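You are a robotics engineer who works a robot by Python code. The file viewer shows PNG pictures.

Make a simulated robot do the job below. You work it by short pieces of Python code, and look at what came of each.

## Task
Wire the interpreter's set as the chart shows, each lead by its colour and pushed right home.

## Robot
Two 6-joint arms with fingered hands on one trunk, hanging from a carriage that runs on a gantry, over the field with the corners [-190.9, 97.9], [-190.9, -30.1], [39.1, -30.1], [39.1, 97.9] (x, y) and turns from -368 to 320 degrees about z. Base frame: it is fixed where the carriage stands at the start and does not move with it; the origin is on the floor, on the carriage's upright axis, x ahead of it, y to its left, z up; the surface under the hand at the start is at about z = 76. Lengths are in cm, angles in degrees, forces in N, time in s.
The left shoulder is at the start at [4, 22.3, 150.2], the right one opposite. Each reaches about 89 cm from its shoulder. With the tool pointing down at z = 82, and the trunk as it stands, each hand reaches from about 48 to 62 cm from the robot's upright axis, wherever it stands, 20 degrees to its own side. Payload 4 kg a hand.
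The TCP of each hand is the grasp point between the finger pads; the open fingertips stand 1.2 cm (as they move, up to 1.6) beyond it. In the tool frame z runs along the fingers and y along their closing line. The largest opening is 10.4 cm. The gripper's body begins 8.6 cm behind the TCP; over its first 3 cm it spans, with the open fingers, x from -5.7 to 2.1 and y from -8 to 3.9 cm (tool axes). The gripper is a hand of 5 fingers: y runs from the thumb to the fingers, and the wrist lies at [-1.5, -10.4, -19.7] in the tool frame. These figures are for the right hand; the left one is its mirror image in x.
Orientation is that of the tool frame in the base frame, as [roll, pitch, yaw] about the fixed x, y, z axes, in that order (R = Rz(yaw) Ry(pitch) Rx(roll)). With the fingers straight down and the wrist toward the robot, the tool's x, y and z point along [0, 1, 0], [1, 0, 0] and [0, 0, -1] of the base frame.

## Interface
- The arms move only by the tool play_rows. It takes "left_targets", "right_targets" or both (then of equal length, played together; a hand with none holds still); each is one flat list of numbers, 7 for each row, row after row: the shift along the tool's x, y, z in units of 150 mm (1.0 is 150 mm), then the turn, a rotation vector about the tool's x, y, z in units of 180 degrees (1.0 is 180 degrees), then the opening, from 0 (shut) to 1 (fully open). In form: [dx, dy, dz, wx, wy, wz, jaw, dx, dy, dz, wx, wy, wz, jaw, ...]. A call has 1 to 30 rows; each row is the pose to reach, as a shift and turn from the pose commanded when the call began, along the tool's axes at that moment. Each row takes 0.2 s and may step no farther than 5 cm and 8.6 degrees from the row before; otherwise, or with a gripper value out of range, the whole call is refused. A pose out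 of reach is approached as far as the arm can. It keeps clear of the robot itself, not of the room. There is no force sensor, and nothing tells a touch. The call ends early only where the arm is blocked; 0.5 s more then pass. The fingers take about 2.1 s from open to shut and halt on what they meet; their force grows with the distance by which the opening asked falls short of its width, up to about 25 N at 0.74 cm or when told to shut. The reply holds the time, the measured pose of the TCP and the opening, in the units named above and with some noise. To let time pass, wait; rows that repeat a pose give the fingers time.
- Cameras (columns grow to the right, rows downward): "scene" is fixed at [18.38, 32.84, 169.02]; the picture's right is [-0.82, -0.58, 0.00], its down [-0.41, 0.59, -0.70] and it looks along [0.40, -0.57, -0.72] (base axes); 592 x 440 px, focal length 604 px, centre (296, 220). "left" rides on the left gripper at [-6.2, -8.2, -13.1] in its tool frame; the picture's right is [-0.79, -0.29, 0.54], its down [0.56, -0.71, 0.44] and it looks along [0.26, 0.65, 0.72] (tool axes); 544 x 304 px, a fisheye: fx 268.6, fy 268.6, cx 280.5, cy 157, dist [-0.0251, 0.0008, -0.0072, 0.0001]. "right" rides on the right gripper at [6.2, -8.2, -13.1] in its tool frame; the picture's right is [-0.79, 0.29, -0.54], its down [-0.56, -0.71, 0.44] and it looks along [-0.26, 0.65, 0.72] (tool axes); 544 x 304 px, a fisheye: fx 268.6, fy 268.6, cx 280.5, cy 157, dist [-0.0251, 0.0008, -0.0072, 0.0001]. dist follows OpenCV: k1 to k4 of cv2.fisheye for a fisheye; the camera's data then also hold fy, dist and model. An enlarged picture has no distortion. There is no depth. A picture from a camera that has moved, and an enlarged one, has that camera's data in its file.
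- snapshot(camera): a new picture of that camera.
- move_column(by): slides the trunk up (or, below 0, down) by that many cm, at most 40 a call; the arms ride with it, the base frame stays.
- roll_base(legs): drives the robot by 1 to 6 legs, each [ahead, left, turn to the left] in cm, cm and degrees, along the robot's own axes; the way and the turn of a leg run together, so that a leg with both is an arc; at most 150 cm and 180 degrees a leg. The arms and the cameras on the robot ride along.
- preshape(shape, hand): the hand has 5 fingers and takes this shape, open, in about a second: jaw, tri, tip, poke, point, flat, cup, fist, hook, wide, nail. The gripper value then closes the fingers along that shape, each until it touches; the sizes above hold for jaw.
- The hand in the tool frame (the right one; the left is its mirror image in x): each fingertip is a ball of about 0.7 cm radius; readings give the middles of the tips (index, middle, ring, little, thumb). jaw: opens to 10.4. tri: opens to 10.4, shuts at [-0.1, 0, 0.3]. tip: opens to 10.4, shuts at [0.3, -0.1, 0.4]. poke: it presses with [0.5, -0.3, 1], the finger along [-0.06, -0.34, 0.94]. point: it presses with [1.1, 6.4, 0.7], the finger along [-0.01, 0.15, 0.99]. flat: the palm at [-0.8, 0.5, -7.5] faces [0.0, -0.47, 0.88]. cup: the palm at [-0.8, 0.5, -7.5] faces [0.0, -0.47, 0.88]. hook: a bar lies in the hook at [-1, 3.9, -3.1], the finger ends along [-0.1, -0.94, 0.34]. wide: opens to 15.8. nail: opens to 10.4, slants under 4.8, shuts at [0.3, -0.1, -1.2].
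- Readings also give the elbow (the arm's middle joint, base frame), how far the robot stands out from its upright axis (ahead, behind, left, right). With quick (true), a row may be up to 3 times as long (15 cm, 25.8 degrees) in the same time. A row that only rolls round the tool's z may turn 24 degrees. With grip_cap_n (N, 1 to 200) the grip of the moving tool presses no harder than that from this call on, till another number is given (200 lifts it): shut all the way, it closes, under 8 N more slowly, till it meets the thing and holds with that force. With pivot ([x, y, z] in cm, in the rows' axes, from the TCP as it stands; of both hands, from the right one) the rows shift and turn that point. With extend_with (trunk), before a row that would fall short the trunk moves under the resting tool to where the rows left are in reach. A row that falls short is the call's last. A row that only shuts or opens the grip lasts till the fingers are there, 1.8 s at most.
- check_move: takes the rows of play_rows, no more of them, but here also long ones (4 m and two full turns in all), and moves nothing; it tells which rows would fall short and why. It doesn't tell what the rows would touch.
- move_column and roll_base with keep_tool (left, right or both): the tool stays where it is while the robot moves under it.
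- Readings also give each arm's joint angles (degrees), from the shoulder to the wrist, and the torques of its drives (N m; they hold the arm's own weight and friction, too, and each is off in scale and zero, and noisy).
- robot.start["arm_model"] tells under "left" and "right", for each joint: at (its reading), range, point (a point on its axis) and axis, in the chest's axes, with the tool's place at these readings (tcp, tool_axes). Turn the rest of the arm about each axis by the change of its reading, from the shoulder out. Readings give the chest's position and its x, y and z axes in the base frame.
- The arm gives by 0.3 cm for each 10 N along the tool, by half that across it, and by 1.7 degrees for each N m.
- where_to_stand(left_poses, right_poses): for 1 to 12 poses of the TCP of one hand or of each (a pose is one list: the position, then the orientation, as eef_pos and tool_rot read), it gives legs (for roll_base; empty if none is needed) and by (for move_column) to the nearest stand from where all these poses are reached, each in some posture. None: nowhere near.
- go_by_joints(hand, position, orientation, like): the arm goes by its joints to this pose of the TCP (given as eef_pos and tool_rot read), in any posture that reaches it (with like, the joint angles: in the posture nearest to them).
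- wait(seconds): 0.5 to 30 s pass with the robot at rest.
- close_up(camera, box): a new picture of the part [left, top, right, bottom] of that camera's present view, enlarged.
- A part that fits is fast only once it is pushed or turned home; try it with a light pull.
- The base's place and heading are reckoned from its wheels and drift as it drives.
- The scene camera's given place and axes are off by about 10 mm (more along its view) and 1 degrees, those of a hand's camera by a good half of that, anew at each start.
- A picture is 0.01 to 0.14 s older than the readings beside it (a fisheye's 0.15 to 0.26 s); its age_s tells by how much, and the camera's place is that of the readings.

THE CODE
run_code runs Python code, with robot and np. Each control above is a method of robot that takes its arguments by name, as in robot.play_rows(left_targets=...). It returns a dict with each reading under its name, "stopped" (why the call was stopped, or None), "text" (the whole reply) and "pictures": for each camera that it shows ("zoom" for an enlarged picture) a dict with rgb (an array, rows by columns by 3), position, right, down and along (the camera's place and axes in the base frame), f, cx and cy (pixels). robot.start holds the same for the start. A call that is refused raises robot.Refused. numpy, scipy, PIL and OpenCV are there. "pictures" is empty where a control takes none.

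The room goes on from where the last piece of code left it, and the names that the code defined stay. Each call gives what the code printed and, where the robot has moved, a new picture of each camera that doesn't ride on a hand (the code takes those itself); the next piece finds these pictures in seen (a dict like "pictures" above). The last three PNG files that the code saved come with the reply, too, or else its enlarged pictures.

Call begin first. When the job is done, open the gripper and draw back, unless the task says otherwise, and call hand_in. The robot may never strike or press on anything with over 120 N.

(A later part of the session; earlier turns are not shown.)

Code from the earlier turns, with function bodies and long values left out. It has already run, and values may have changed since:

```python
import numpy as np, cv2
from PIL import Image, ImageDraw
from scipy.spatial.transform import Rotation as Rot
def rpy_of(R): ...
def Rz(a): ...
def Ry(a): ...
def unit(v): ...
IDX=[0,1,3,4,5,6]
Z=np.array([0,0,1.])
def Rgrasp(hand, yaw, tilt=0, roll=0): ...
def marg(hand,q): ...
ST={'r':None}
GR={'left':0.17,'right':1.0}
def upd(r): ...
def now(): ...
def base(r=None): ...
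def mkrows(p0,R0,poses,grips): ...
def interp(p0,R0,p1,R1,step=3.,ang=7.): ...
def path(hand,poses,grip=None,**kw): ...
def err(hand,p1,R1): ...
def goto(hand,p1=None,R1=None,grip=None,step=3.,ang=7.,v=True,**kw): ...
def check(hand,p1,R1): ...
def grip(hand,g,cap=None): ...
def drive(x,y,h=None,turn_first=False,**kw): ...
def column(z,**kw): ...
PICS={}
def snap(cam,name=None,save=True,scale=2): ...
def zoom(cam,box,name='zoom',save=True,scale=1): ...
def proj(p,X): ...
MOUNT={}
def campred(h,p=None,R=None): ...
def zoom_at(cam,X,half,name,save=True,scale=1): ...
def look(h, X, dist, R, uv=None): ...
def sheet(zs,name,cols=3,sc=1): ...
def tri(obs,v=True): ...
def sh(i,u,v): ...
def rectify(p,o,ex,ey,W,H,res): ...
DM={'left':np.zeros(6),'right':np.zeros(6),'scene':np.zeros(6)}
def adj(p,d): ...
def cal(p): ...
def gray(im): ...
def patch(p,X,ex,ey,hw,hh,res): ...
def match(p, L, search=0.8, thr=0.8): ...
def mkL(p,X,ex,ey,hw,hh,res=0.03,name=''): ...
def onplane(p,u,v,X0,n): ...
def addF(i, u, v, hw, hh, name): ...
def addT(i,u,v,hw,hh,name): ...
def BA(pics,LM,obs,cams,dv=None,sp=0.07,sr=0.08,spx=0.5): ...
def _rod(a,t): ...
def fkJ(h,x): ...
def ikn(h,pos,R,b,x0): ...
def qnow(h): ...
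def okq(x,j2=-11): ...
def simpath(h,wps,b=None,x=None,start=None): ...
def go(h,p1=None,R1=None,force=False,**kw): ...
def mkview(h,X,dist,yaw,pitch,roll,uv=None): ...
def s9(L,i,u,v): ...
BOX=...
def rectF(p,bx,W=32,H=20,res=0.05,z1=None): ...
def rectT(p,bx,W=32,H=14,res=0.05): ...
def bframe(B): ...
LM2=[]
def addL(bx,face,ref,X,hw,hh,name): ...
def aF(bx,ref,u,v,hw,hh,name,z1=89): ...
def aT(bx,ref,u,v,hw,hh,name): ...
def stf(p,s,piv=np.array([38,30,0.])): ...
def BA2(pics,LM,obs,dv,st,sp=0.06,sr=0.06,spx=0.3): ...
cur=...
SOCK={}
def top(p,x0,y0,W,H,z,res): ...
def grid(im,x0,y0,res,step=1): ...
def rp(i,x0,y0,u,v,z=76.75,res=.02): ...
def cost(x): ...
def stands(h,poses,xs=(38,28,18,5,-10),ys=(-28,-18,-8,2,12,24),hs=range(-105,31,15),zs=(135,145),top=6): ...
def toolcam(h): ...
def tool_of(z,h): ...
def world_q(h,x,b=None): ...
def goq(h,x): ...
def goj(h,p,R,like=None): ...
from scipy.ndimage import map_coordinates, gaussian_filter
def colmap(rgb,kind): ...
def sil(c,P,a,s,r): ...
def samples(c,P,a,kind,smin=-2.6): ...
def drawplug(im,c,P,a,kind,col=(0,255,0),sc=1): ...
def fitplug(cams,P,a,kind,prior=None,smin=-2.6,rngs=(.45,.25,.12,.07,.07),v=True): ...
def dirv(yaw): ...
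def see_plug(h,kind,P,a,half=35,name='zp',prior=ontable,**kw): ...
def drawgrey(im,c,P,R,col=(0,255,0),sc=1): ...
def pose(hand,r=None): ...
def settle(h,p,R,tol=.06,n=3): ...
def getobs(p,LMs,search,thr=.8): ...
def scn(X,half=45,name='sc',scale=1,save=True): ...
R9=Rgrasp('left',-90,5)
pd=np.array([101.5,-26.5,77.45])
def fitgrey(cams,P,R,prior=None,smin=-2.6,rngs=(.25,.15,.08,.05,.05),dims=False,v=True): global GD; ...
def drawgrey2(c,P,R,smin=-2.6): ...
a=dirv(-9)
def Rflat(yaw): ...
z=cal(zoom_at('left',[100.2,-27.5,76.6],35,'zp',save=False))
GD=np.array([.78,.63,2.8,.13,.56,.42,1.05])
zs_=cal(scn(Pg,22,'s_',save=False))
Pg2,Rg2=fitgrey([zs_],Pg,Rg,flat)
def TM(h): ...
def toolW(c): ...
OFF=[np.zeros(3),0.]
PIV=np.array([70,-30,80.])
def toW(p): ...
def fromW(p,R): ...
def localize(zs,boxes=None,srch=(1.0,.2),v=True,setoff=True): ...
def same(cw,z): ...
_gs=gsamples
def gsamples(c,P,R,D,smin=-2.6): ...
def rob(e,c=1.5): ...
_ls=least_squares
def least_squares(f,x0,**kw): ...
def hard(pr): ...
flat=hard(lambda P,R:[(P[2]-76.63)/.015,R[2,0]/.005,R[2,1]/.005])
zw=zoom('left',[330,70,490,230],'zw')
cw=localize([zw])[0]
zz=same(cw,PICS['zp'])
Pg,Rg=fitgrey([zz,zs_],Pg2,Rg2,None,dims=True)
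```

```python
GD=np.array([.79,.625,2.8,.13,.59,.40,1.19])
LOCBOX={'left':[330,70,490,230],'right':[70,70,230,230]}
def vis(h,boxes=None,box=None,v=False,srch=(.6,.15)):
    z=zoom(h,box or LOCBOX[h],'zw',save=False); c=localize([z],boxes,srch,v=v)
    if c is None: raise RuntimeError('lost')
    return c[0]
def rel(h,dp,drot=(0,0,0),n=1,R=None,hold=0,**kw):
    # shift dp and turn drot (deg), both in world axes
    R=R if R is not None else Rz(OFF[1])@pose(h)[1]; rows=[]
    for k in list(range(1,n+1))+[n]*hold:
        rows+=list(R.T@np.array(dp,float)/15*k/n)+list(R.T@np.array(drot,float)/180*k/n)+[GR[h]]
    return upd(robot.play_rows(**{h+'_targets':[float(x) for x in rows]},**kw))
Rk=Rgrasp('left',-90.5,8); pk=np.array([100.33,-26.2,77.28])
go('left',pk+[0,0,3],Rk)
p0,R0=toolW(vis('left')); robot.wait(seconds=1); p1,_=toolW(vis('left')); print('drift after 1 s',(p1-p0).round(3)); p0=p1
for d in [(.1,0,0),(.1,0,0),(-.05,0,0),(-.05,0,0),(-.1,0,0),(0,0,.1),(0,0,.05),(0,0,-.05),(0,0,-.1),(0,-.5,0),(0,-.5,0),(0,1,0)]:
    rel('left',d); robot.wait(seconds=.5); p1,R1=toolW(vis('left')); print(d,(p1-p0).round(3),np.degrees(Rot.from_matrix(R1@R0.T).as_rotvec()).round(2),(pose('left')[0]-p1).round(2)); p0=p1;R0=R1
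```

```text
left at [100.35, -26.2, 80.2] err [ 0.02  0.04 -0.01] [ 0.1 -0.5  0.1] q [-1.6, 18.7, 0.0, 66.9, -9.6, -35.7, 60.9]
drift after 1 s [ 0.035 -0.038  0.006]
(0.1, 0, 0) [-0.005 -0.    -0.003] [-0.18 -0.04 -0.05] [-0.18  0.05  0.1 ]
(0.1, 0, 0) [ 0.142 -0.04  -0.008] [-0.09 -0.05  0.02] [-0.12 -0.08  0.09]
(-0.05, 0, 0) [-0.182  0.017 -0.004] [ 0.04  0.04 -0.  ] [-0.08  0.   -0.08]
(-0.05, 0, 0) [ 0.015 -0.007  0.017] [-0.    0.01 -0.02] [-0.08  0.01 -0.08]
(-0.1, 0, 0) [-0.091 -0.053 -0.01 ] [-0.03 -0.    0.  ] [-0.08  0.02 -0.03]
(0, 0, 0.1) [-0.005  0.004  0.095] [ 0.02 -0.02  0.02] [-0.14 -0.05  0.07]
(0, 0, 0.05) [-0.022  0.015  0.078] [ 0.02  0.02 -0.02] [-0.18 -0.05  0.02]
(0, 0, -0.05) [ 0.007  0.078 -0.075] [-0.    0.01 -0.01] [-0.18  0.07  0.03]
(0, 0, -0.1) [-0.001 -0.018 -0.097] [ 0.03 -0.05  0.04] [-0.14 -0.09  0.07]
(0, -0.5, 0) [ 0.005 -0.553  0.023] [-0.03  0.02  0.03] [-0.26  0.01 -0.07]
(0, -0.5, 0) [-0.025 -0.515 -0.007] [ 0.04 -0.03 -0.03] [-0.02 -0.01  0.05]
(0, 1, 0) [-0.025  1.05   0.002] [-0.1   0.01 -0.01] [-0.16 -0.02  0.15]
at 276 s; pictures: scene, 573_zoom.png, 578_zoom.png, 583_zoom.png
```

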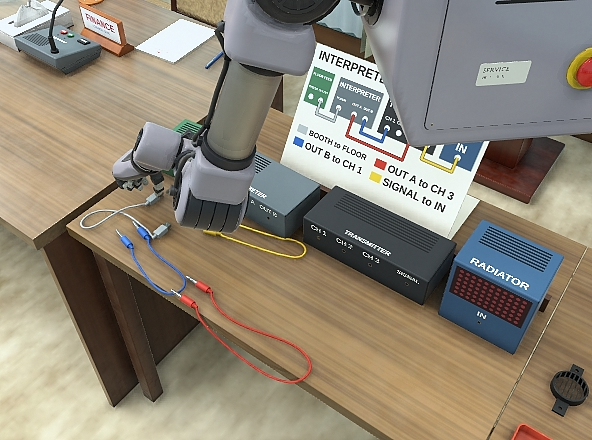

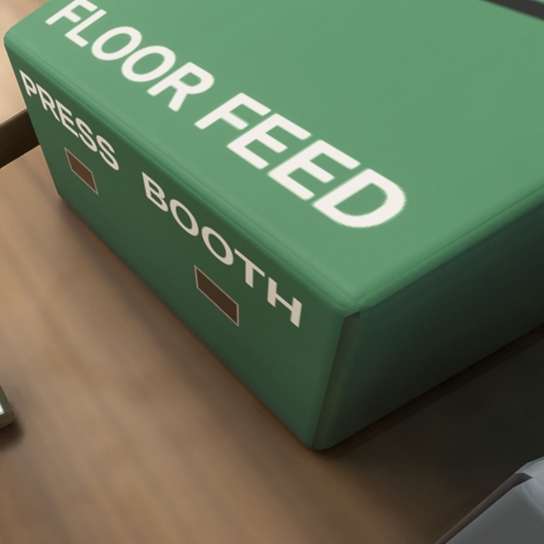

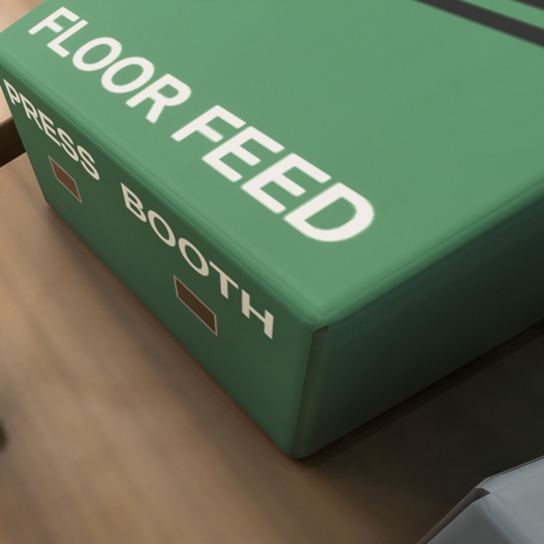

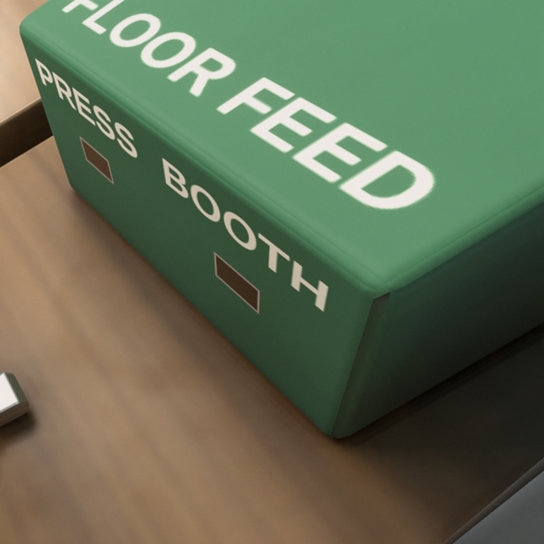

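```python
def servo(h,pW,RW,boxes=None,tol=.05,atol=.4,n=5,box=None,gain=.85):
    for i in range(n+1):
        robot.wait(seconds=.5); c=vis(h,boxes,box); p,R=toolW(c); e=np.array(pW)-p; a=np.degrees(Rot.from_matrix(RW@R.T).as_rotvec())
        if (np.abs(e).max()<tol and np.linalg.norm(a)<atol) or i==n: break
        rel(h,e*gain,a*gain if np.linalg.norm(a)>atol*.6 else (0,0,0),n=max(1,int(np.linalg.norm(e)/.8)+1,int(np.linalg.norm(a)/4)+1),R=R)
    print('servo',i,'err',(-e).round(2),(-a).round(1)); return c
def tips(h,p=None,R=None):
    if p is None: p,R=pose(h)
    return (np.array(ST['r'][h+'_fingertips'])[[0,1,4]]@R.T+p).round(2)
grip('left',.29)
go('left',pk+[0,0,.6],Rk,step=1)
c=servo('left',pk,Rk,tol=.07)
print(tips('left',*toolW(c)))
z0=zoom_at('left',pk,45,'g0',save=False)
r=grip('left',0.0); now(); print(r['left_finger_gap'],r['left_fingertips'])
z1=zoom_at('left',pk,45,'g1',save=False)
rel('left',[0,0,3.3],n=5); r=now(); print(r['left_finger_gap'],r['left_fingertips'])
z2=zoom_at('left',pose('left')[0],45,'g2',save=False)
sheet([z0,z1,z2],'zp',3,.8)
```

```text
left at [100.45, -26.31, 77.74] err [ 0.07 -0.17 -0.22] [ 0.1  0.3 -0. ] q [1.5, 17.4, 0.0, 58.7, -11.0, -30.9, 61.2]
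servo 2 err [0.01 0.01 0.04] [-0.2 -0.1 -0.1]
[[102.65 -27.09  77.04]
 [102.59 -25.25  76.84]
 [ 98.01 -26.16  77.01]]
1.17 [[-0.56, 0.99, 0.39], [1.01, 1.1, 0.19], [2.63, -0.67, -5.69], [4.26, -0.84, -6.39], [-0.03, -1.48, 0.27]]
0.8 [[-0.56, 0.99, 0.39], [1.06, 1.02, 0.32], [2.7, -0.51, -6.44], [4.38, -0.66, -7.11], [0.0, -1.36, 0.29]]
at 284 s; pictures: scene, zp.png
```

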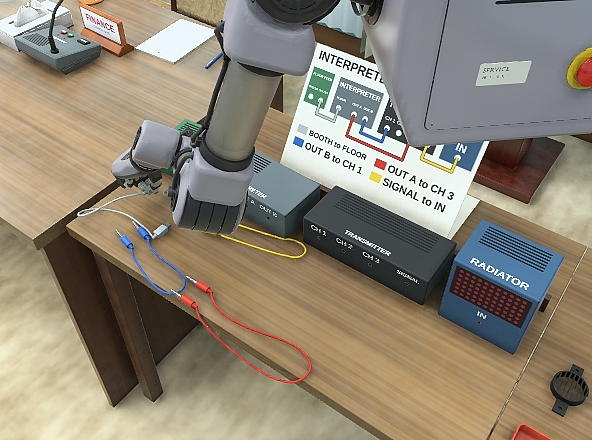

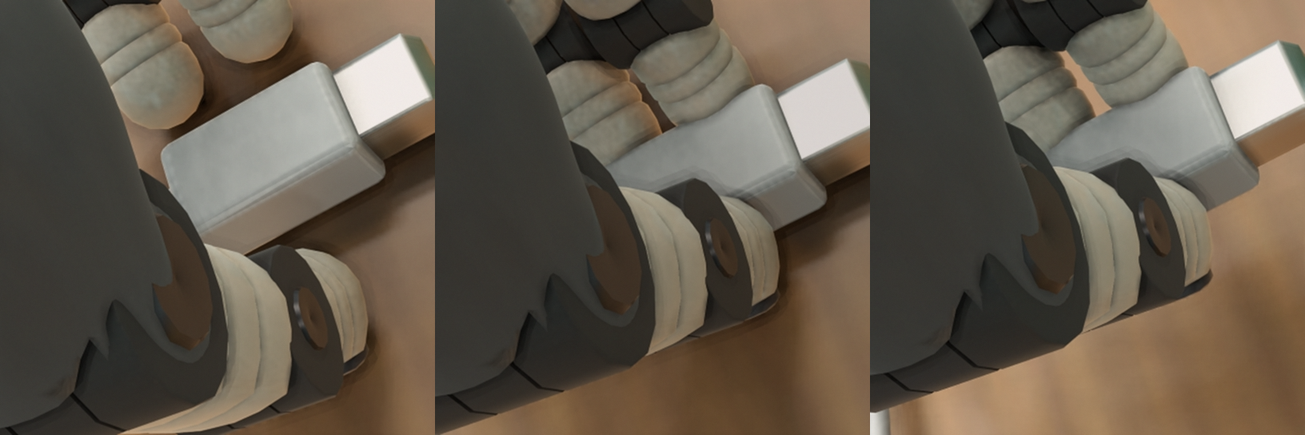

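```python
robot.wait(seconds=1); now()
cw=vis('left',v=True); p,R=toolW(cw)
Pg_=Pg+(p-pk)+[-.1,0,0]
zz=same(cw,zoom_at('left',fromW(Pg_+[0,-.3,0],R)[0],26,'g3',save=False))
P1,R1=fitgrey([zz],Pg_,Rflat(-90.5),None,smin=-.6)
print('in tool',(R.T@(P1-p)).round(2))
zs_=cal(scn(P1,25,'s_',save=False))
sheet([drawgrey2(zz,P1,R1,-.6),drawgrey2(zs_,P1,R1)],'zp',2)
```

```text
loc n [9] med px 0.14 tool W [100.25 -26.15  80.71] W-base [ 0.24  0.05 -0.01] [-0.06 -0.05 -0.04]
grey P [100.05 -27.71  79.91] yaw -94.4 pitch 5.1 roll -6.9 n [38] med mm 0.043
in tool [-1.43 -0.19  1.01]
at 285 s; pictures: scene, zp.png
```

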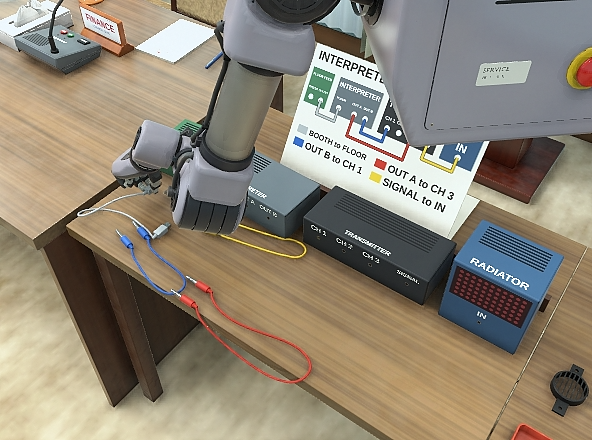

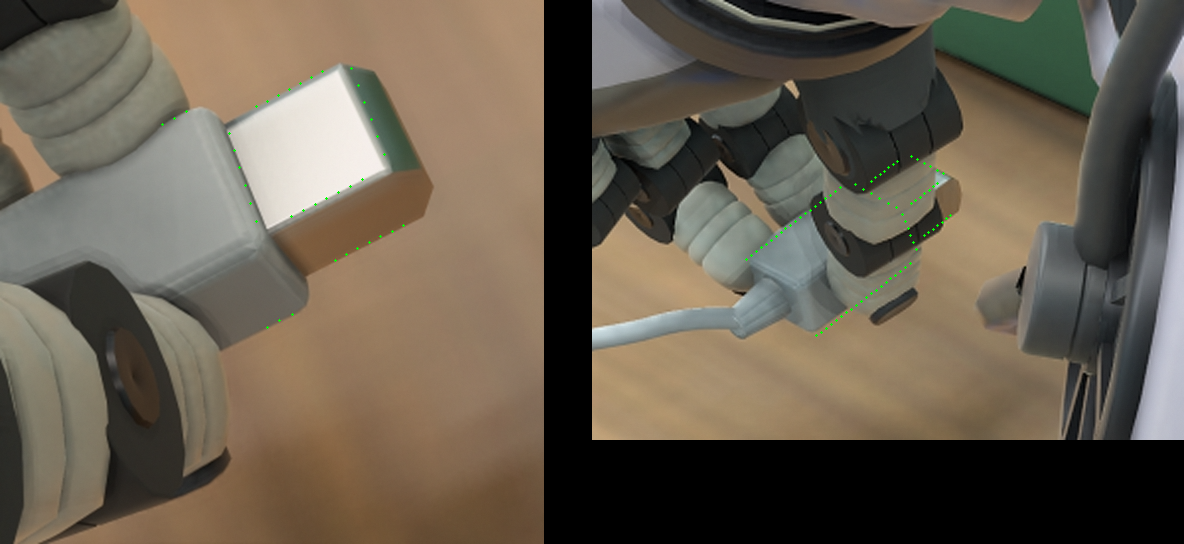

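```python
from matplotlib.path import Path as MPath
```

```text
Traceback (most recent call last):
  File "code51", line 2, in <module>
    from matplotlib.path import Path as MPath
ModuleNotFoundError: No module named 'matplotlib'
at 285 s; pictures: none, as the robot has not moved
```

```python
def inpoly(polys,u): return any(cv2.pointPolygonTest(np.array(P_,np.float32),(float(u[0]),float(u[1])),False)>=0 for P_ in polys)
def hitbox(o,X,lo,hi):
    d=o-X; t0,t1=1e-4,1.
    for k in range(3):
        if abs(d[k])<1e-9:
            if not lo[k]<X[k]<hi[k]: return False
            continue
        a_,b_=sorted([(lo[k]-X[k])/d[k],(hi[k]-X[k])/d[k]]); t0=max(t0,a_); t1=min(t1,b_)
    return t0<t1
G=dict(w=.79,t=.625,L=2.8,r=.13,tw=.59,tt=.40,tl=1.19,ch=.2,cw=.06,ct=.2)
def gmodel(o):
    w,t,L,r,tw,tt,tl,ch,cw,ct=[G[k] for k in('w','t','L','r','tw','tt','tl','ch','cw','ct')]; out=[]
    lo=np.array([-L+r,-w+r,-t+r]); hi=np.array([-r,w-r,t-r])
    for ax in range(3):
        i,j=[k for k in range(3) if k!=ax]
        for si in(-1,1):
            for sj in(-1,1):
                for u in np.arange(lo[ax]+.05,hi[ax]-.04,.1):
                    X=np.zeros(3); X[ax]=u; X[i]=hi[i] if si>0 else lo[i]; X[j]=hi[j] if sj>0 else lo[j]
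                    v=o-X
                    if (v[i]*si>0)==(v[j]*sj>0): continue
                    n=np.zeros(3); n[i]=si*abs(v[j]); n[j]=sj*abs(v[i]); n=unit(n); d=np.zeros(3); d[ax]=1; Y=X+r*n
                    if hitbox(o,Y,[0,-tw-.05,-tt-.05],[tl+ch,tw+.05,tt+.05]) or hitbox(Y+(Y-o)*.2,Y,[0,-tw-.05,-tt-.05],[tl+ch,tw+.05,tt+.05]): continue
                    if hitbox(o,Y,[-L-1,-.4,-.4],[-L,.4,.4]) or hitbox(Y+(Y-o)*.2,Y,[-L-1,-.4,-.4],[-L,.4,.4]): continue
                    out.append((Y,d))
    V=lambda k,sy,sz: np.array([[0,sy*tw,sz*tt],[tl,sy*tw,sz*tt],[tl+ch,sy*(tw-cw),sz*(tt-ct)]][k])
    def edge(A,B,ns):
        if not any((o-A)@unit(n)>.08*np.linalg.norm(o-A) for n in ns): return
        n=max(2,int(np.linalg.norm(B-A)/.09))
        for u in (np.arange(n)+.5)/n:
            X=A+(B-A)*u
            if n>4 and min(u,1-u)*np.linalg.norm(B-A)<.1: continue
            if not hitbox(o,X,[-L,-w-.02,-t-.02],[-.01,w+.02,t+.02]): out.append((X,unit(B-A)))
    for sy in(-1,1):
        for sz in(-1,1):
            edge(V(0,sy,sz),V(1,sy,sz),[(0,sy,0),(0,0,sz)]); edge(V(1,sy,sz),V(2,sy,sz),[(cw,sy*ch,0),(ct,0,sz*ch)])
        edge(V(2,sy,-1),V(2,sy,1),[(1,0,0),(cw,sy*ch,0)])
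        if o[0]>0: edge(V(0,sy,-1),V(0,sy,1),[(0,sy,0)])
    for sz in(-1,1):
        edge(V(1,-1,sz),V(1,1,sz),[(0,0,sz),(ct,0,sz*ch)]); edge(V(2,-1,sz),V(2,1,sz),[(1,0,0),(ct,0,sz*ch)])
        if o[0]>0: edge(V(0,-1,sz),V(0,1,sz),[(0,0,sz)])
    return np.array([x for x,_ in out]),np.array([d for _,d in out])
def fitgrey2(cams,masks,P,R,prior=None,rngs=(.15,.1,.06,.04,.04),show=None):
    P=np.array(P,float); maps=[[gaussian_filter(np.log(c['rgb'][...,k]+12.),.9) for k in range(3)] for c in cams]
    for rg in rngs:
        E=[]
        for c,ch,mk in zip(cams,maps,masks):
            px=c['f']/((P-c['position'])@c['along']); ee=[]; Xm,Dm=gmodel(R.T@(c['position']-P))
            U=proj(c,P+Xm@R.T); U2=proj(c,P+(Xm+.01*Dm)@R.T)
            for X,u,u2 in zip(Xm,U,U2):
                if inpoly(mk,u): continue
                tt=unit(u2-u); nn=np.array([-tt[1],tt[0]]); k=np.arange(-rg*px-1.5,rg*px+1.5,.25); pts=u+k[:,None]*nn
                if pts.min()<1 or pts[:,0].max()>ch[0].shape[1]-2 or pts[:,1].max()>ch[0].shape[0]-2: continue
                pr=np.array([np.mean([map_coordinates(q,(pts+tt*o_*px*.03).T[::-1],order=1) for o_ in(-1,0,1)],0) for q in ch]); gr=np.gradient(pr,axis=1)*4
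                g=np.sqrt((gr**2).sum(0)+6*((gr-gr.mean(0))**2).sum(0)); g=gaussian_filter(g,2)*np.exp(-(k/(rg*px*2+2))**2); i=np.argmax(g)
                if 1<i<len(k)-2 and g[i]>.02: ee.append((X,pts[i],nn/px))
            E.append([np.array([e[k] for e in ee]) for k in range(3)])
        def un(x): return P+x[:3],R@Rot.from_rotvec(x[3:6]).as_matrix()
        def f(x):
            Pn,Rn=un(x); e=np.concatenate([((proj(c,Pn+e[0]@Rn.T)-e[1])*e[2]).sum(1) for c,e in zip(cams,E) if len(e[0])])/.012
            return np.r_[rob(e),prior(Pn,Rn) if prior else [],x[:3]/1.,x[3:6]/.3]
        s=least_squares(f,np.zeros(6)); P,R=un(s.x)
    a=R[:,0]; n=sum(len(e[0]) for e in E); sd=np.sqrt(np.diag(np.linalg.inv(s.jac.T@s.jac)))
    print('grey P',P.round(2),'yaw %.1f pitch %.1f roll %.1f'%(np.degrees(np.arctan2(a[1],a[0])),np.degrees(np.arcsin(a[2])),np.degrees(np.arcsin(R[2,1]))),'n',[len(e[0]) for e in E],'med mm',(np.median(np.abs(s.fun[:n]))*.12).round(3),'sd',sd[:3].round(3),np.degrees(sd[3:]).round(1))
    if show:
        ims=[]
        for c,e in zip(cams,E):
            I=Image.fromarray(c['rgb']); d=ImageDraw.Draw(I)
            for u in proj(c,P+e[0]@R.T): d.ellipse([u[0]-1,u[1]-1,u[0]+1,u[1]+1],fill=(0,255,0))
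            ims.append(np.array(I))
        sheet(ims,show,len(ims))
    return P,R
m_own=[[(0,0),(200,0),(195,112),(150,150),(0,215)],[(0,250),(150,280),(235,335),(235,544),(0,544)]]
m_sc=[[(218,150),(343,120),(347,260),(330,330),(245,330),(228,250)],[(80,190),(230,150),(225,215),(168,245),(160,295),(100,290)]]
P2,R2=fitgrey2([zz,zs_],[m_own,m_sc],P1+[0,0,.05],Rflat(-92),show='zp')
_=fitgrey2([zz],[m_own],P2,R2)
print('in tool',(R.T@(P2-p)).round(2))
```

```text
grey P [ 99.95 -27.64  80.07] yaw -89.5 pitch -2.9 roll -2.6 n [82, 29] med mm 0.059 sd [0.005 0.003 0.007] [0.3 0.2 0.2]
grey P [100.38 -27.6   79.3 ] yaw -91.5 pitch 0.9 roll -3.6 n [87] med mm 0.063 sd [0.021 0.006 0.037] [0.4 0.6 0.4]
in tool [-1.38 -0.29  0.84]
at 285 s; pictures: zp.png
```

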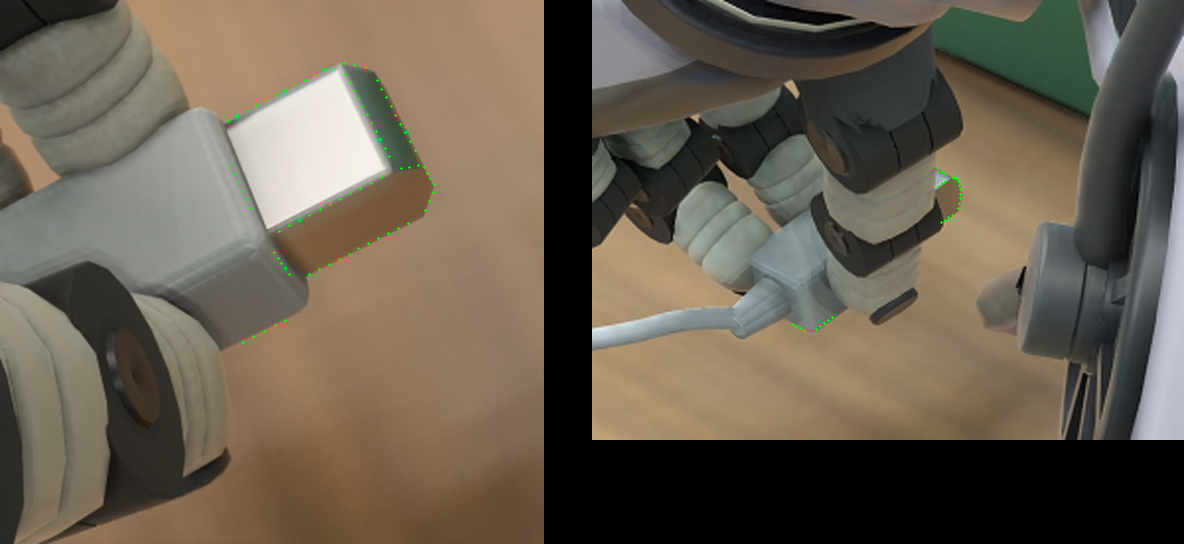

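```python
def edgesg(c,mk,P,R,rg):
    if 'ch' not in c: c['ch']=[gaussian_filter(np.log(c['rgb'][...,k]+12.),.9) for k in range(3)]
    ch=c['ch']; px=c['f']/((P-c['position'])@c['along']); ee=[]; Xm,Dm=gmodel(R.T@(c['position']-P))
    U=proj(c,P+Xm@R.T); U2=proj(c,P+(Xm+.01*Dm)@R.T)
    for X,u,u2 in zip(Xm,U,U2):
        if inpoly(mk,u): continue
        tt=unit(u2-u); nn=np.array([-tt[1],tt[0]]); k=np.arange(-rg*px-1.5,rg*px+1.5,.25); pts=u+k[:,None]*nn
        if pts.min()<1 or pts[:,0].max()>ch[0].shape[1]-2 or pts[:,1].max()>ch[0].shape[0]-2: continue
        pr=np.array([np.mean([map_coordinates(q,(pts+tt*o_*px*.03).T[::-1],order=1) for o_ in(-1,0,1)],0) for q in ch]); gr=np.gradient(pr,axis=1)*4
        g=np.sqrt((gr**2).sum(0)+6*((gr-gr.mean(0))**2).sum(0)); g=gaussian_filter(g,2)*np.exp(-(k/(rg*px*2+2))**2); i=np.argmax(g)
        if 1<i<len(k)-2 and g[i]>.02: ee.append((X,pts[i],nn/px))
    return [np.array([e[k] for e in ee]) for k in range(3)]
a=dirv(-9); sets=[([cur[i] for i in(14,16,15,12,20)],[[]]*5,np.array([69.21,-27.28,76.78]),np.c_[a,Z,np.cross(a,Z)]),([zz,zs_],[m_own,m_sc],P2,R2)]
for it in range(6):
    EE=[[edgesg(c,mk,P,R_,.06) for c,mk in zip(cs,ms)] for cs,ms,P,R_ in sets]
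    def warp(X,x):
        X=X.copy(); T=X[:,0]>-1e-6; tip=np.clip((X[:,0]-G['tl'])/G['ch'],0,1)
        X[T,1]*=1+x[0]/G['tw']; X[T,2]*=1+x[1]/G['tt']; X[T,0]*=1+x[2]/G['tl']; X[~T,1]*=1+x[3]/G['w']; X[~T,2]*=1+x[4]/G['t']
        X[:,0]+=tip*x[5]; X[:,1]-=np.sign(X[:,1])*tip*x[6]; X[:,2]-=np.sign(X[:,2])*tip*x[7]; return X
    def f(x):
        out=[]
        for k,((cs,ms,P,R_),E) in enumerate(zip(sets,EE)):
            y=x[8+6*k:14+6*k]; Pn=P+y[:3]; Rn=R_@Rot.from_rotvec(y[3:]).as_matrix()
            out+=[((proj(c,Pn+warp(e[0],x)@Rn.T)-e[1])*e[2]).sum(1) for c,e in zip(cs,E)]
        return np.r_[rob(np.concatenate(out)/.012),x[:8]/.03]
    x=least_squares(f,np.zeros(20)).x
    for k,nm in enumerate(['tw','tt','tl','w','t','ch','cw','ct']): G[nm]+=x[k]
    sets=[(cs,ms,P+x[8+6*k:11+6*k],R_@Rot.from_rotvec(x[11+6*k:14+6*k]).as_matrix()) for k,(cs,ms,P,R_) in enumerate(sets)]
print({k:round(v,3) for k,v in G.items()})
P2,R2=fitgrey2([zz,zs_],[m_own,m_sc],sets[1][2],sets[1][3],show='zp')
_=fitgrey2([zz],[m_own],P2,R2)
print('in tool',(R.T@(P2-p)).round(2))
```

```text
{'w': np.float64(0.773), 't': np.float64(0.649), 'L': 2.8, 'r': 0.13, 'tw': np.float64(0.58), 'tt': np.float64(0.411), 'tl': np.float64(1.111), 'ch': np.float64(0.192), 'cw': np.float64(0.052), 'ct': np.float64(0.265)}
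grey P [ 99.95 -27.72  80.07] yaw -90.8 pitch -1.2 roll -1.6 n [86, 28] med mm 0.024 sd [0.004 0.002 0.006] [0.3 0.2 0.2]
grey P [ 99.96 -27.72  80.07] yaw -91.5 pitch -1.0 roll -5.9 n [86] med mm 0.023 sd [0.018 0.004 0.032] [0.4 0.5 0.3]
in tool [-1.46 -0.28  0.86]
at 285 s; pictures: zp.png
```

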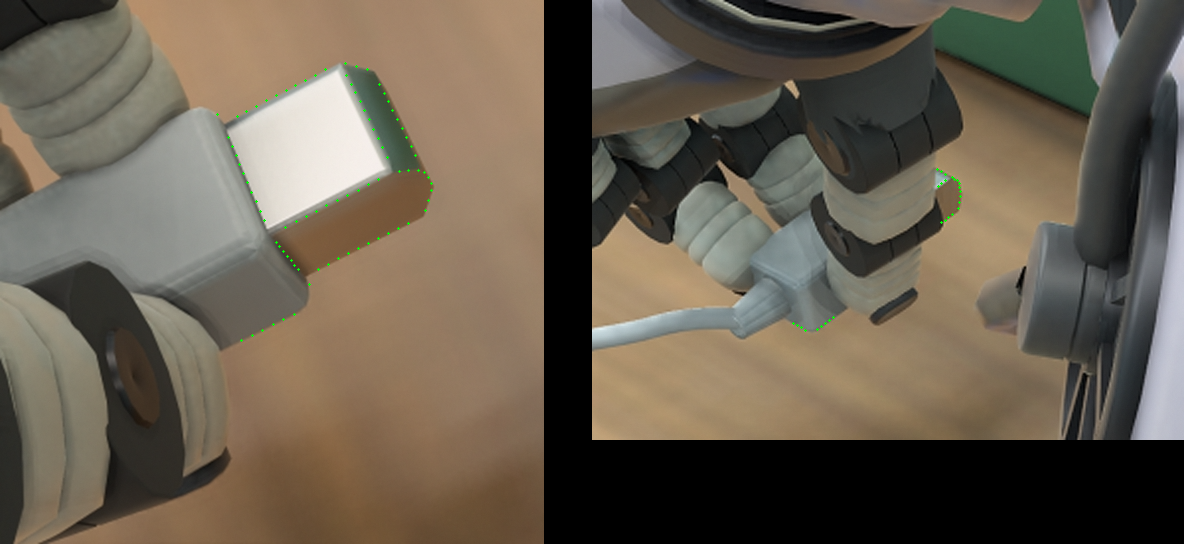

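```python
R2c=Rot.from_rotvec(R2[:,0]*np.radians(-1.0)).as_matrix()@R2
HOLD=dict(t=R.T@(P2-p),R=R.T@R2c,L=1.30)
def sockframe(nm):
    s=SOCK[nm]; e,n=bframe(BOX[s['box']]); a=-n; X=s['X'].copy(); X[2]=79.98; return X,np.c_[a,np.cross(Z,a),Z]
def target(nm,gap,dy=0,dz=0):
    X,Rs=sockframe(nm); Pp=X+Rs@[-(gap+HOLD['L']),dy,dz]; Rt=Rs@HOLD['R'].T; return Pp-Rt@HOLD['t'],Rt
def plugW(c): p,R=toolW(c); return p+R@HOLD['t'],R@HOLD['R']
def report(nm,P,Rp):
    X,Rs=sockframe(nm); a=Rs.T@(Rp[:,0] if np.ndim(Rp)==2 else Rp); tip=Rs.T@(P-X)+a*HOLD['L']
    print(nm,'tip in/left/up',tip.round(2),'yaw %.1f pitch %.1f'%(np.degrees(np.arctan2(a[1],a[0])),np.degrees(np.arcsin(a[2]))),'roll %.1f'%np.degrees(np.arcsin(Rp[2,1])) if np.ndim(Rp)==2 else ''); return tip,a
pt,Rt=target('booth',1.5); print(pt,rpy_of(Rt))
go('left',*fromW(pt,Rt),step=1)
c=servo('left',*target('booth',.35),['feed'],tol=.05)
Pp,Rp=plugW(c); report('booth',Pp,Rp)
zz=same(c,zoom_at('left',fromW(Pp+Rp[:,0]*.6,Rp)[0],30,'g3',save=False)); zs_=cal(scn(Pp,25,'s_',save=False))
def ovg(c,P,R):
    I=Image.fromarray(c['rgb']); d=ImageDraw.Draw(I)
    for u in proj(c,P+gmodel(R.T@(c['position']-P))[0]@R.T): d.point(tuple(u),fill=(0,255,0))
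    return np.array(I)
sheet([ovg(zz,Pp,Rp),ovg(zs_,Pp,Rp)],'zp',2)
```

```text
[ 98.28270551 -30.55209706  80.59421629] [177.30637606   9.5208909   94.5468142 ]
left at [98.37, -30.64, 80.47] err [ 0.2   0.03 -0.12] [ 0.1 -0.3 -0.1] q [-0.7, 12.3, 0.0, 67.1, -24.3, -37.9, 73.8]
too few landmarks
Traceback (most recent call last):
  File "code54", line 14, in <module>
    c=servo('left',*target('booth',.35),['feed'],tol=.05)
  File "code49", line 4, in servo
    robot.wait(seconds=.5); c=vis(h,boxes,box); p,R=toolW(c); e=np.array(pW)-p; a=np.degrees(Rot.from_matrix(RW@R.T).as_rotvec())
                              ~~~^^^^^^^^^^^^^
  File "code48", line 6, in vis
    if c is None: raise RuntimeError('lost')
                  ^^^^^^^^^^^^^^^^^^^^^^^^^^
RuntimeError: lost
at 287 s; pictures: scene, 630_zoom.png
```

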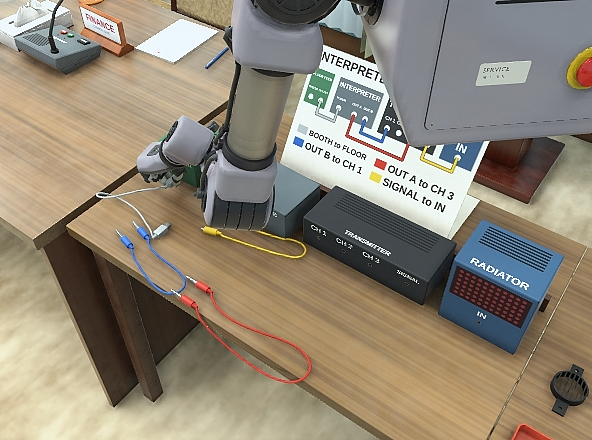

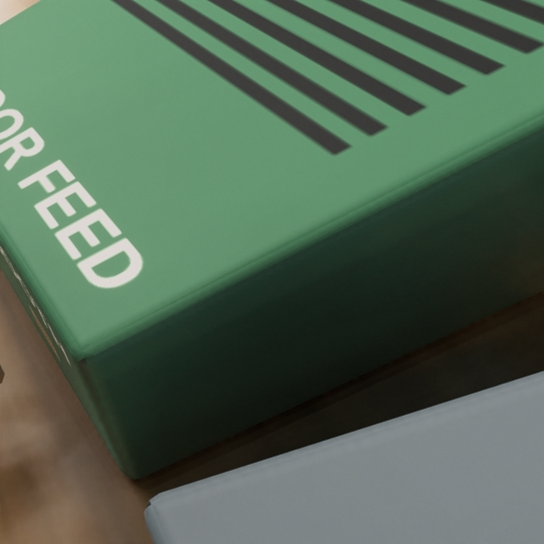

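```python
def vis(h,boxes=None,box=None,v=False,srch=(.45,.15)):
    p,R=pose(h); c=toW(adj(campred(h,p,R),DM[h])); U=[]
    for L in LM2:
        if boxes and L['box'] not in boxes: continue
        n=np.cross(L['ey'],L['ex']); d=c['position']-L['X']
        if unit(d)@n<.2 or np.linalg.norm(d)>70 or -unit(d)@c['along']<.6: continue
        u=proj(c,L['X'])[0]; uu=u[0] if h=='left' else 561-u[0]
        if 8<u[1]<296 and uu<510 and uu>(215 if u[1]<90 else 270 if u[1]<150 else 305): U.append(u)
    U=np.array(U)
    if len(U)<2: raise RuntimeError('no landmarks in view')
    zs=[]; left=np.ones(len(U),bool)
    for k in range(2):
        if not left.any(): break
        best=max(((np.sum(left&(np.abs(U-cn).max(1)<55))-np.linalg.norm(cn-[280,157])/1000,tuple(cn)) for cn in [(a_+b_)/2 for a_ in U[left] for b_ in U[left]]))
        cn=np.array(best[1]); ins=left&(np.abs(U-cn).max(1)<55); cn=(U[ins].min(0)+U[ins].max(0))/2; left&=~ins
        cn=np.clip(cn,75,[544-75,304-75]); zs.append(zoom(h,[cn[0]-75,cn[1]-75,cn[0]+75,cn[1]+75],f'zw{k}',save=False))
    c=localize(zs,boxes,srch,v=v)
    if c is None: raise RuntimeError('lost')
    return c[0]
c=vis('left',['feed'],v=True)
c=servo('left',*target('booth',.35),['feed'],tol=.05)
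Pp,Rp=plugW(c); report('booth',Pp,Rp)
zz=same(c,zoom_at('left',fromW(Pp+Rp[:,0]*.6,Rp)[0],30,'g3',save=False)); zs_=cal(scn(Pp,25,'s_',save=False))
def ovg(c,P,R):
    I=Image.fromarray(c['rgb']); d=ImageDraw.Draw(I)
    for u in proj(c,P+gmodel(R.T@(c['position']-P))[0]@R.T): d.point(tuple(u),fill=(0,255,0))
    return np.array(I)
sheet([ovg(zz,Pp,Rp),ovg(zs_,Pp,Rp)],'zp',2)
```

```text
loc n [5, 3] med px 0.07 tool W [ 98.4  -30.56  80.45] W-base [ 0.16  0.04 -0.03] [-0.01  0.01 -0.01]
servo 3 err [-0.05 -0.01 -0.01] [-0.1  0.1  0.3]
booth tip in/left/up [-0.34 -0.04  0.  ] yaw 0.3 pitch 0.1 roll -0.1
at 291 s; pictures: scene, zp.png
```

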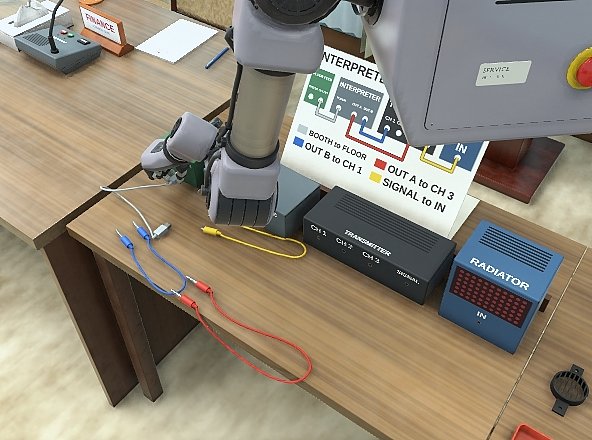

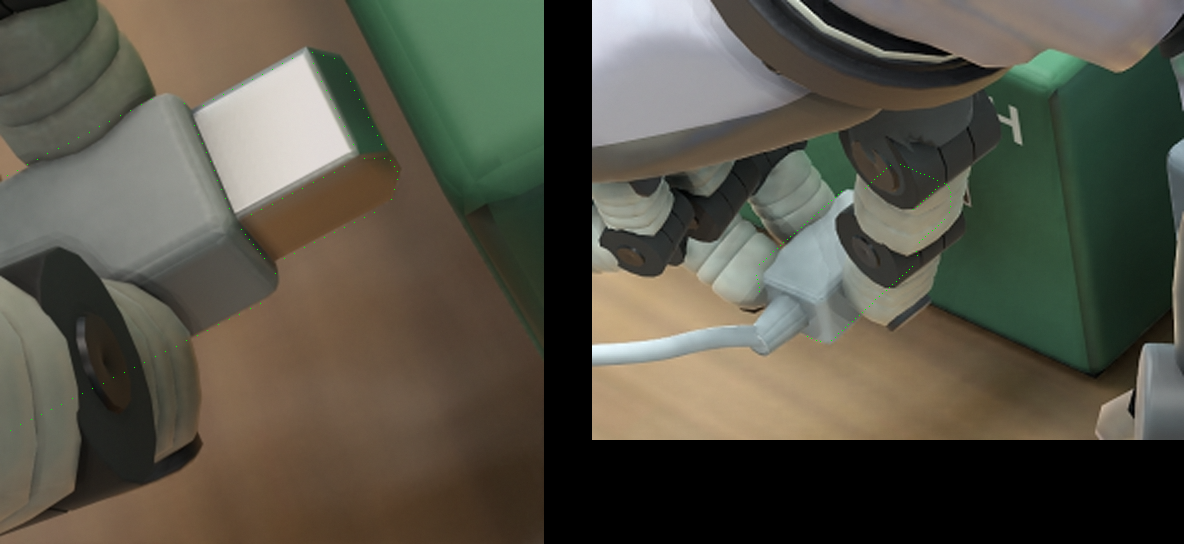

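```python
def force(h,tau0):
    x=qnow(h); T,R,J,ps=fkJ(h,x); dt=np.array(ST['r'][h+'_joint torques'])-tau0
    return (Rz(base()[2])@np.linalg.lstsq(J[:3].T/100,dt,rcond=None)[0]).round(1)
def push(nm,d,lat=(0,0),n=None,h='left',half=34,box=None):
    X,Rs=sockframe(nm); rel(h,Rs@[d,lat[0],lat[1]],n=n or max(1,int(abs(d)/.15)))
    r=upd(robot.wait(seconds=.5)); c=vis(h,[SOCK[nm]['box']]); Pp,Rp=plugW(c); tip,a=report(nm,Pp,Rp)
    z=same(c,zoom(h,box or ZB,'g4',save=False)); print('   F',force(h,TAU0),'gap',r[h+'_finger_gap'],r[h+'_fingertips'][0],r[h+'_fingertips'][1],r[h+'_fingertips'][4])
    return z,Pp,Rp,tip
u=proj(campred('left'),fromW(Pp+Rp[:,0]*.3,Rp)[0])[0]; ZB=[u[0]-38,u[1]-38,u[0]+38,u[1]+38]
TAU0=np.array(ST['r']['left_joint torques'])
ims=[]
z,Pp,Rp,tip=push('booth',.25,(.03,0)); ims.append(ovg(z,Pp,Rp))
z,Pp,Rp,tip=push('booth',.3,(-tip[1]*.7,-tip[2]*.7)); ims.append(ovg(z,Pp,Rp))
z,Pp,Rp,tip=push('booth',.3); ims.append(ovg(z,Pp,Rp))
sheet(ims,'zp',3,.85)
```

```text
booth tip in/left/up [-0.04  0.02 -0.01] yaw 0.3 pitch 0.1 roll -0.2
Traceback (most recent call last):
  File "code56", line 13, in <module>
    z,Pp,Rp,tip=push('booth',.25,(.03,0)); ims.append(ovg(z,Pp,Rp))
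                ~~~~^^^^^^^^^^^^^^^^^^^^^
  File "code56", line 8, in push
    z=same(c,zoom(h,box or ZB,'g4',save=False)); print('   F',force(h,TAU0),'gap',r[h+'_finger_gap'],r[h+'_fingertips'][0],r[h+'_fingertips'][1],r[h+'_fingertips'][4])
                                                              ~~~~~^^^^^^^^
  File "code56", line 4, in force
    return (Rz(base()[2])@np.linalg.lstsq(J[:3].T/100,dt,rcond=None)[0]).round(1)
                          ~~~~~~~~~~~~~~~^^^^^^^^^^^^^^^^^^^^^^^^^^^
numpy.linalg.LinAlgError: Incompatible dimensions
at 292 s; pictures: scene, 663_zoom.png, 664_zoom.png, 665_zoom.png
```

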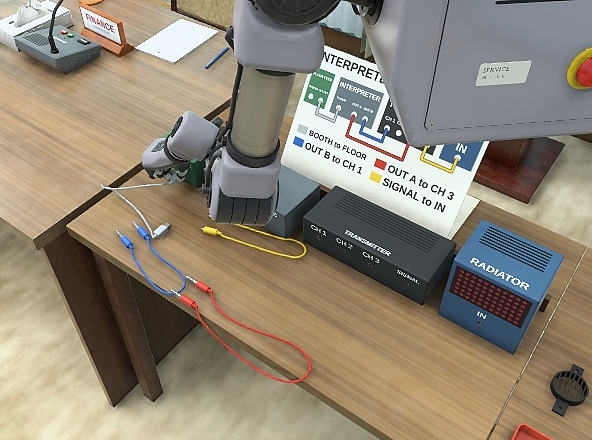

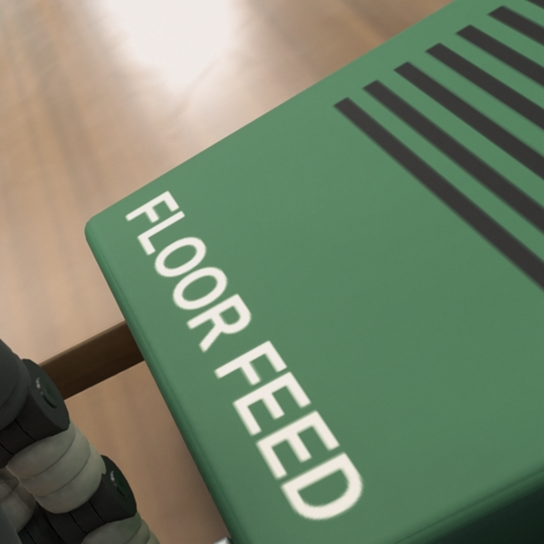

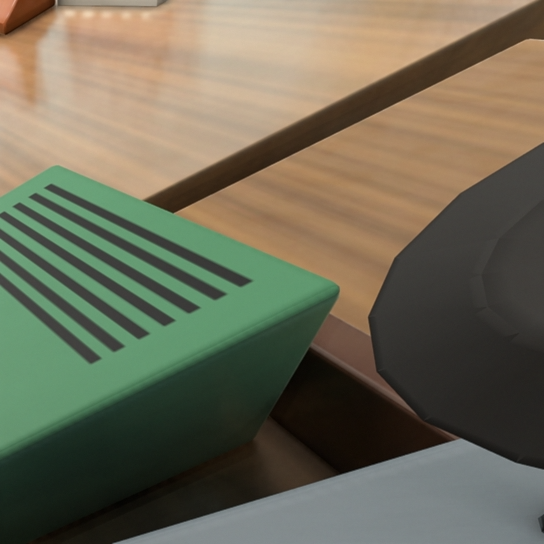

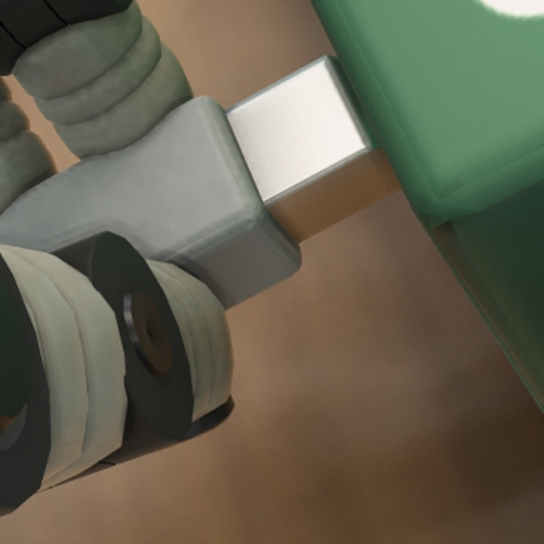

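```python
def shc(i,u,v): return (cur[i],u/.7-544*(i%4),v/.7-544*(i//4))
MIC=tri([shc(1,432,36),shc(6,801,447),shc(7,1181,447),(cur[10],1130/.9-1088,58/.9)])
print('mic radius ~',(23/.7)/734.6*((MIC-cur[6]['position'])@cur[6]['along']))
c=vis('left',['feed']); print('camera',c['position'].round(2),'dist',np.linalg.norm(c['position']-MIC).round(2))
print(ST['r']['left_joint torques'])
scn(c['position'],40)
for i in (0,): Image.fromarray(seen['scene']['rgb'][90:230,130:320]).resize((760,560),Image.LANCZOS).save('s2.png')
```

```text
[ 90.26 -41.14  90.5 ] res px [[1.8, -2.5], [-1.7, 0.8], [-1.1, 1.6], [1.4, -0.6]]
mic radius ~ 1.6516003240285995
camera [ 89.23 -36.39  94.29] dist 6.16
[10.59, 5.09, 1.77, 5.46, -0.8, 0.35, -0.11]
at 292 s; pictures: sc.png, s2.png
```

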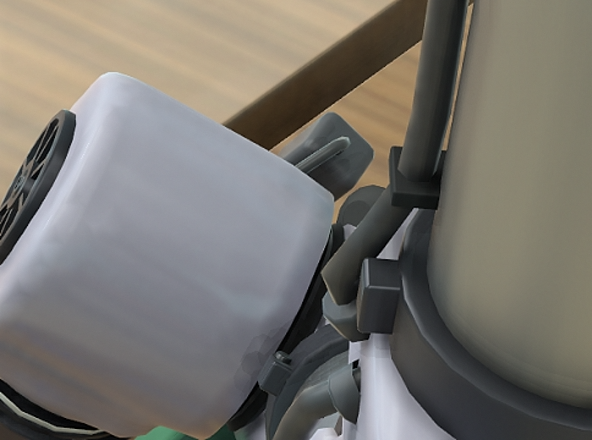

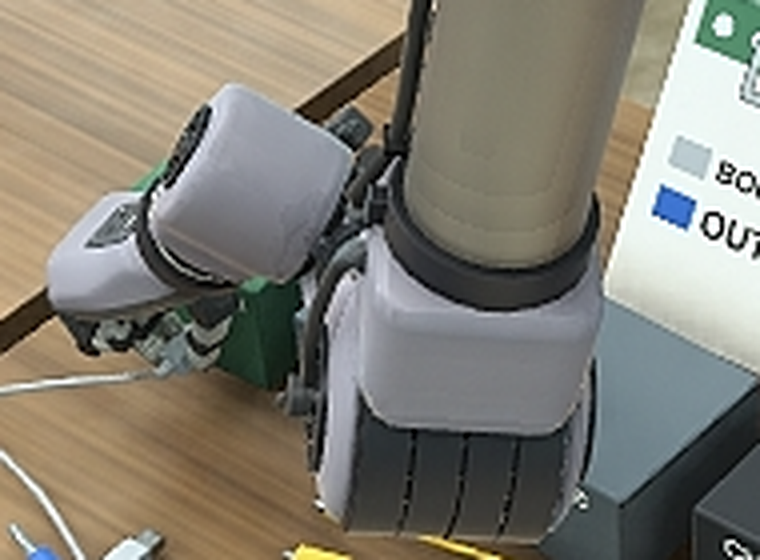

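```python
def force(h,tau0):
    x=qnow(h); T,R,J,ps=fkJ(h,x); dt=(np.array(ST['r'][h+'_joint torques'])-tau0)[IDX]
    return (Rz(base()[2])@np.linalg.lstsq(J[:3].T/100,dt,rcond=None)[0]).round(1)
TAU0=np.array(ST['r']['left_joint torques'])
ims=[]
for d in (.3,.3,.3):
    z,Pp,Rp,tip=push('booth',d); ims.append(ovg(z,Pp,Rp)); print('   drift',OFF[0].round(2),round(OFF[1],2))
sheet(ims,'zp',3,.85)
```

```text
booth tip in/left/up [ 0.28  0.08 -0.03] yaw 0.3 pitch 0.1 roll -0.2
   F [ 1.  -1.9 -0.5] gap 0.75 [-0.56, 0.99, 0.39] [1.06, 1.02, 0.32] [0.03, -1.51, 0.36]
   drift [ 0.22  0.07 -0.  ] -0.03
booth tip in/left/up [ 0.43  0.07 -0.  ] yaw 0.3 pitch -0.2 roll -0.2
   F [ 2.5 -4.9 -2. ] gap 0.75 [-0.56, 0.99, 0.39] [1.06, 1.02, 0.32] [0.03, -1.51, 0.36]
   drift [ 0.16  0.1  -0.01] -0.11
booth tip in/left/up [ 0.66 -0.   -0.05] yaw 0.3 pitch -0.1 roll -0.2
   F [ 2.5 -5.9 -2.7] gap 0.76 [-0.56, 0.99, 0.39] [1.06, 1.02, 0.32] [0.03, -1.43, 0.2]
   drift [0.1  0.01 0.09] -0.07
at 297 s; pictures: scene, zp.png
```

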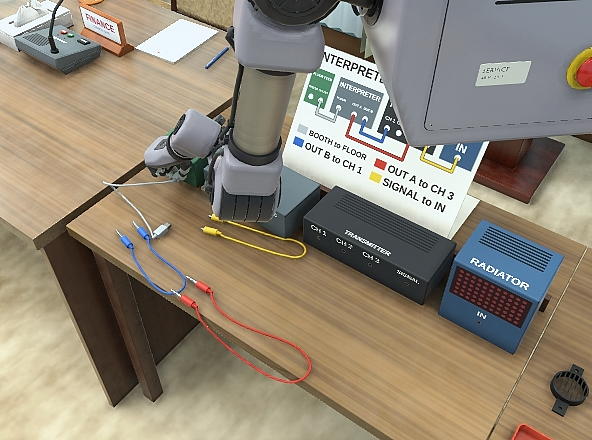

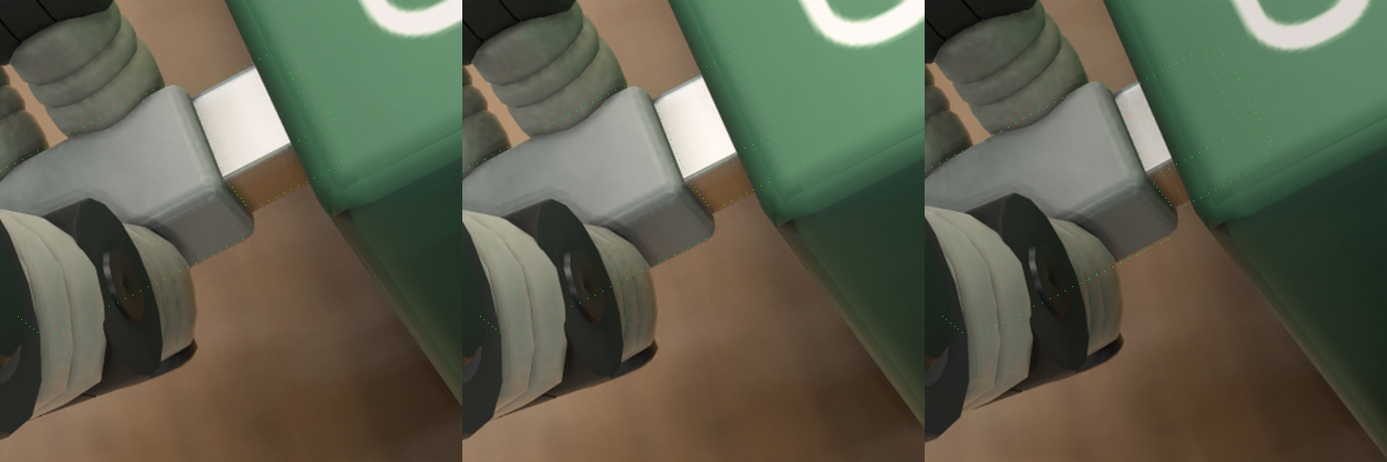

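```python
ims=[]
for d in (.3,.25,.2):
    z,Pp,Rp,tip=push('booth',d); ims.append(ovg(z,Pp,Rp)); print('   drift',OFF[0].round(2),round(OFF[1],2))
sheet(ims,'zp',3,.85)
scn(Pp,25)
```

```text
booth tip in/left/up [0.82 0.01 0.01] yaw 0.4 pitch -0.4 roll -0.3
   F [  6.4 -10.4  -6.4] gap 0.76 [-0.56, 0.99, 0.39] [1.06, 1.02, 0.32] [0.03, -1.43, 0.2]
   drift [ 0.09  0.01 -0.09] -0.06
booth tip in/left/up [ 0.95 -0.    0.02] yaw 0.4 pitch -0.5 roll -0.3
   F [  7.  -13.2  -7.7] gap 0.76 [-0.56, 0.99, 0.39] [1.06, 1.02, 0.32] [0.03, -1.43, 0.2]
   drift [0.11 0.03 0.02] -0.03
booth tip in/left/up [ 1.29 -0.01  0.03] yaw 0.3 pitch -0.5 roll -0.3
   F [  6.4 -11.5  -6.1] gap 0.76 [-0.56, 0.99, 0.39] [1.06, 1.02, 0.32] [0.03, -1.43, 0.2]
   drift [ 0.09  0.01 -0.01] -0.08
at 300 s; pictures: scene, zp.png, sc.png
```

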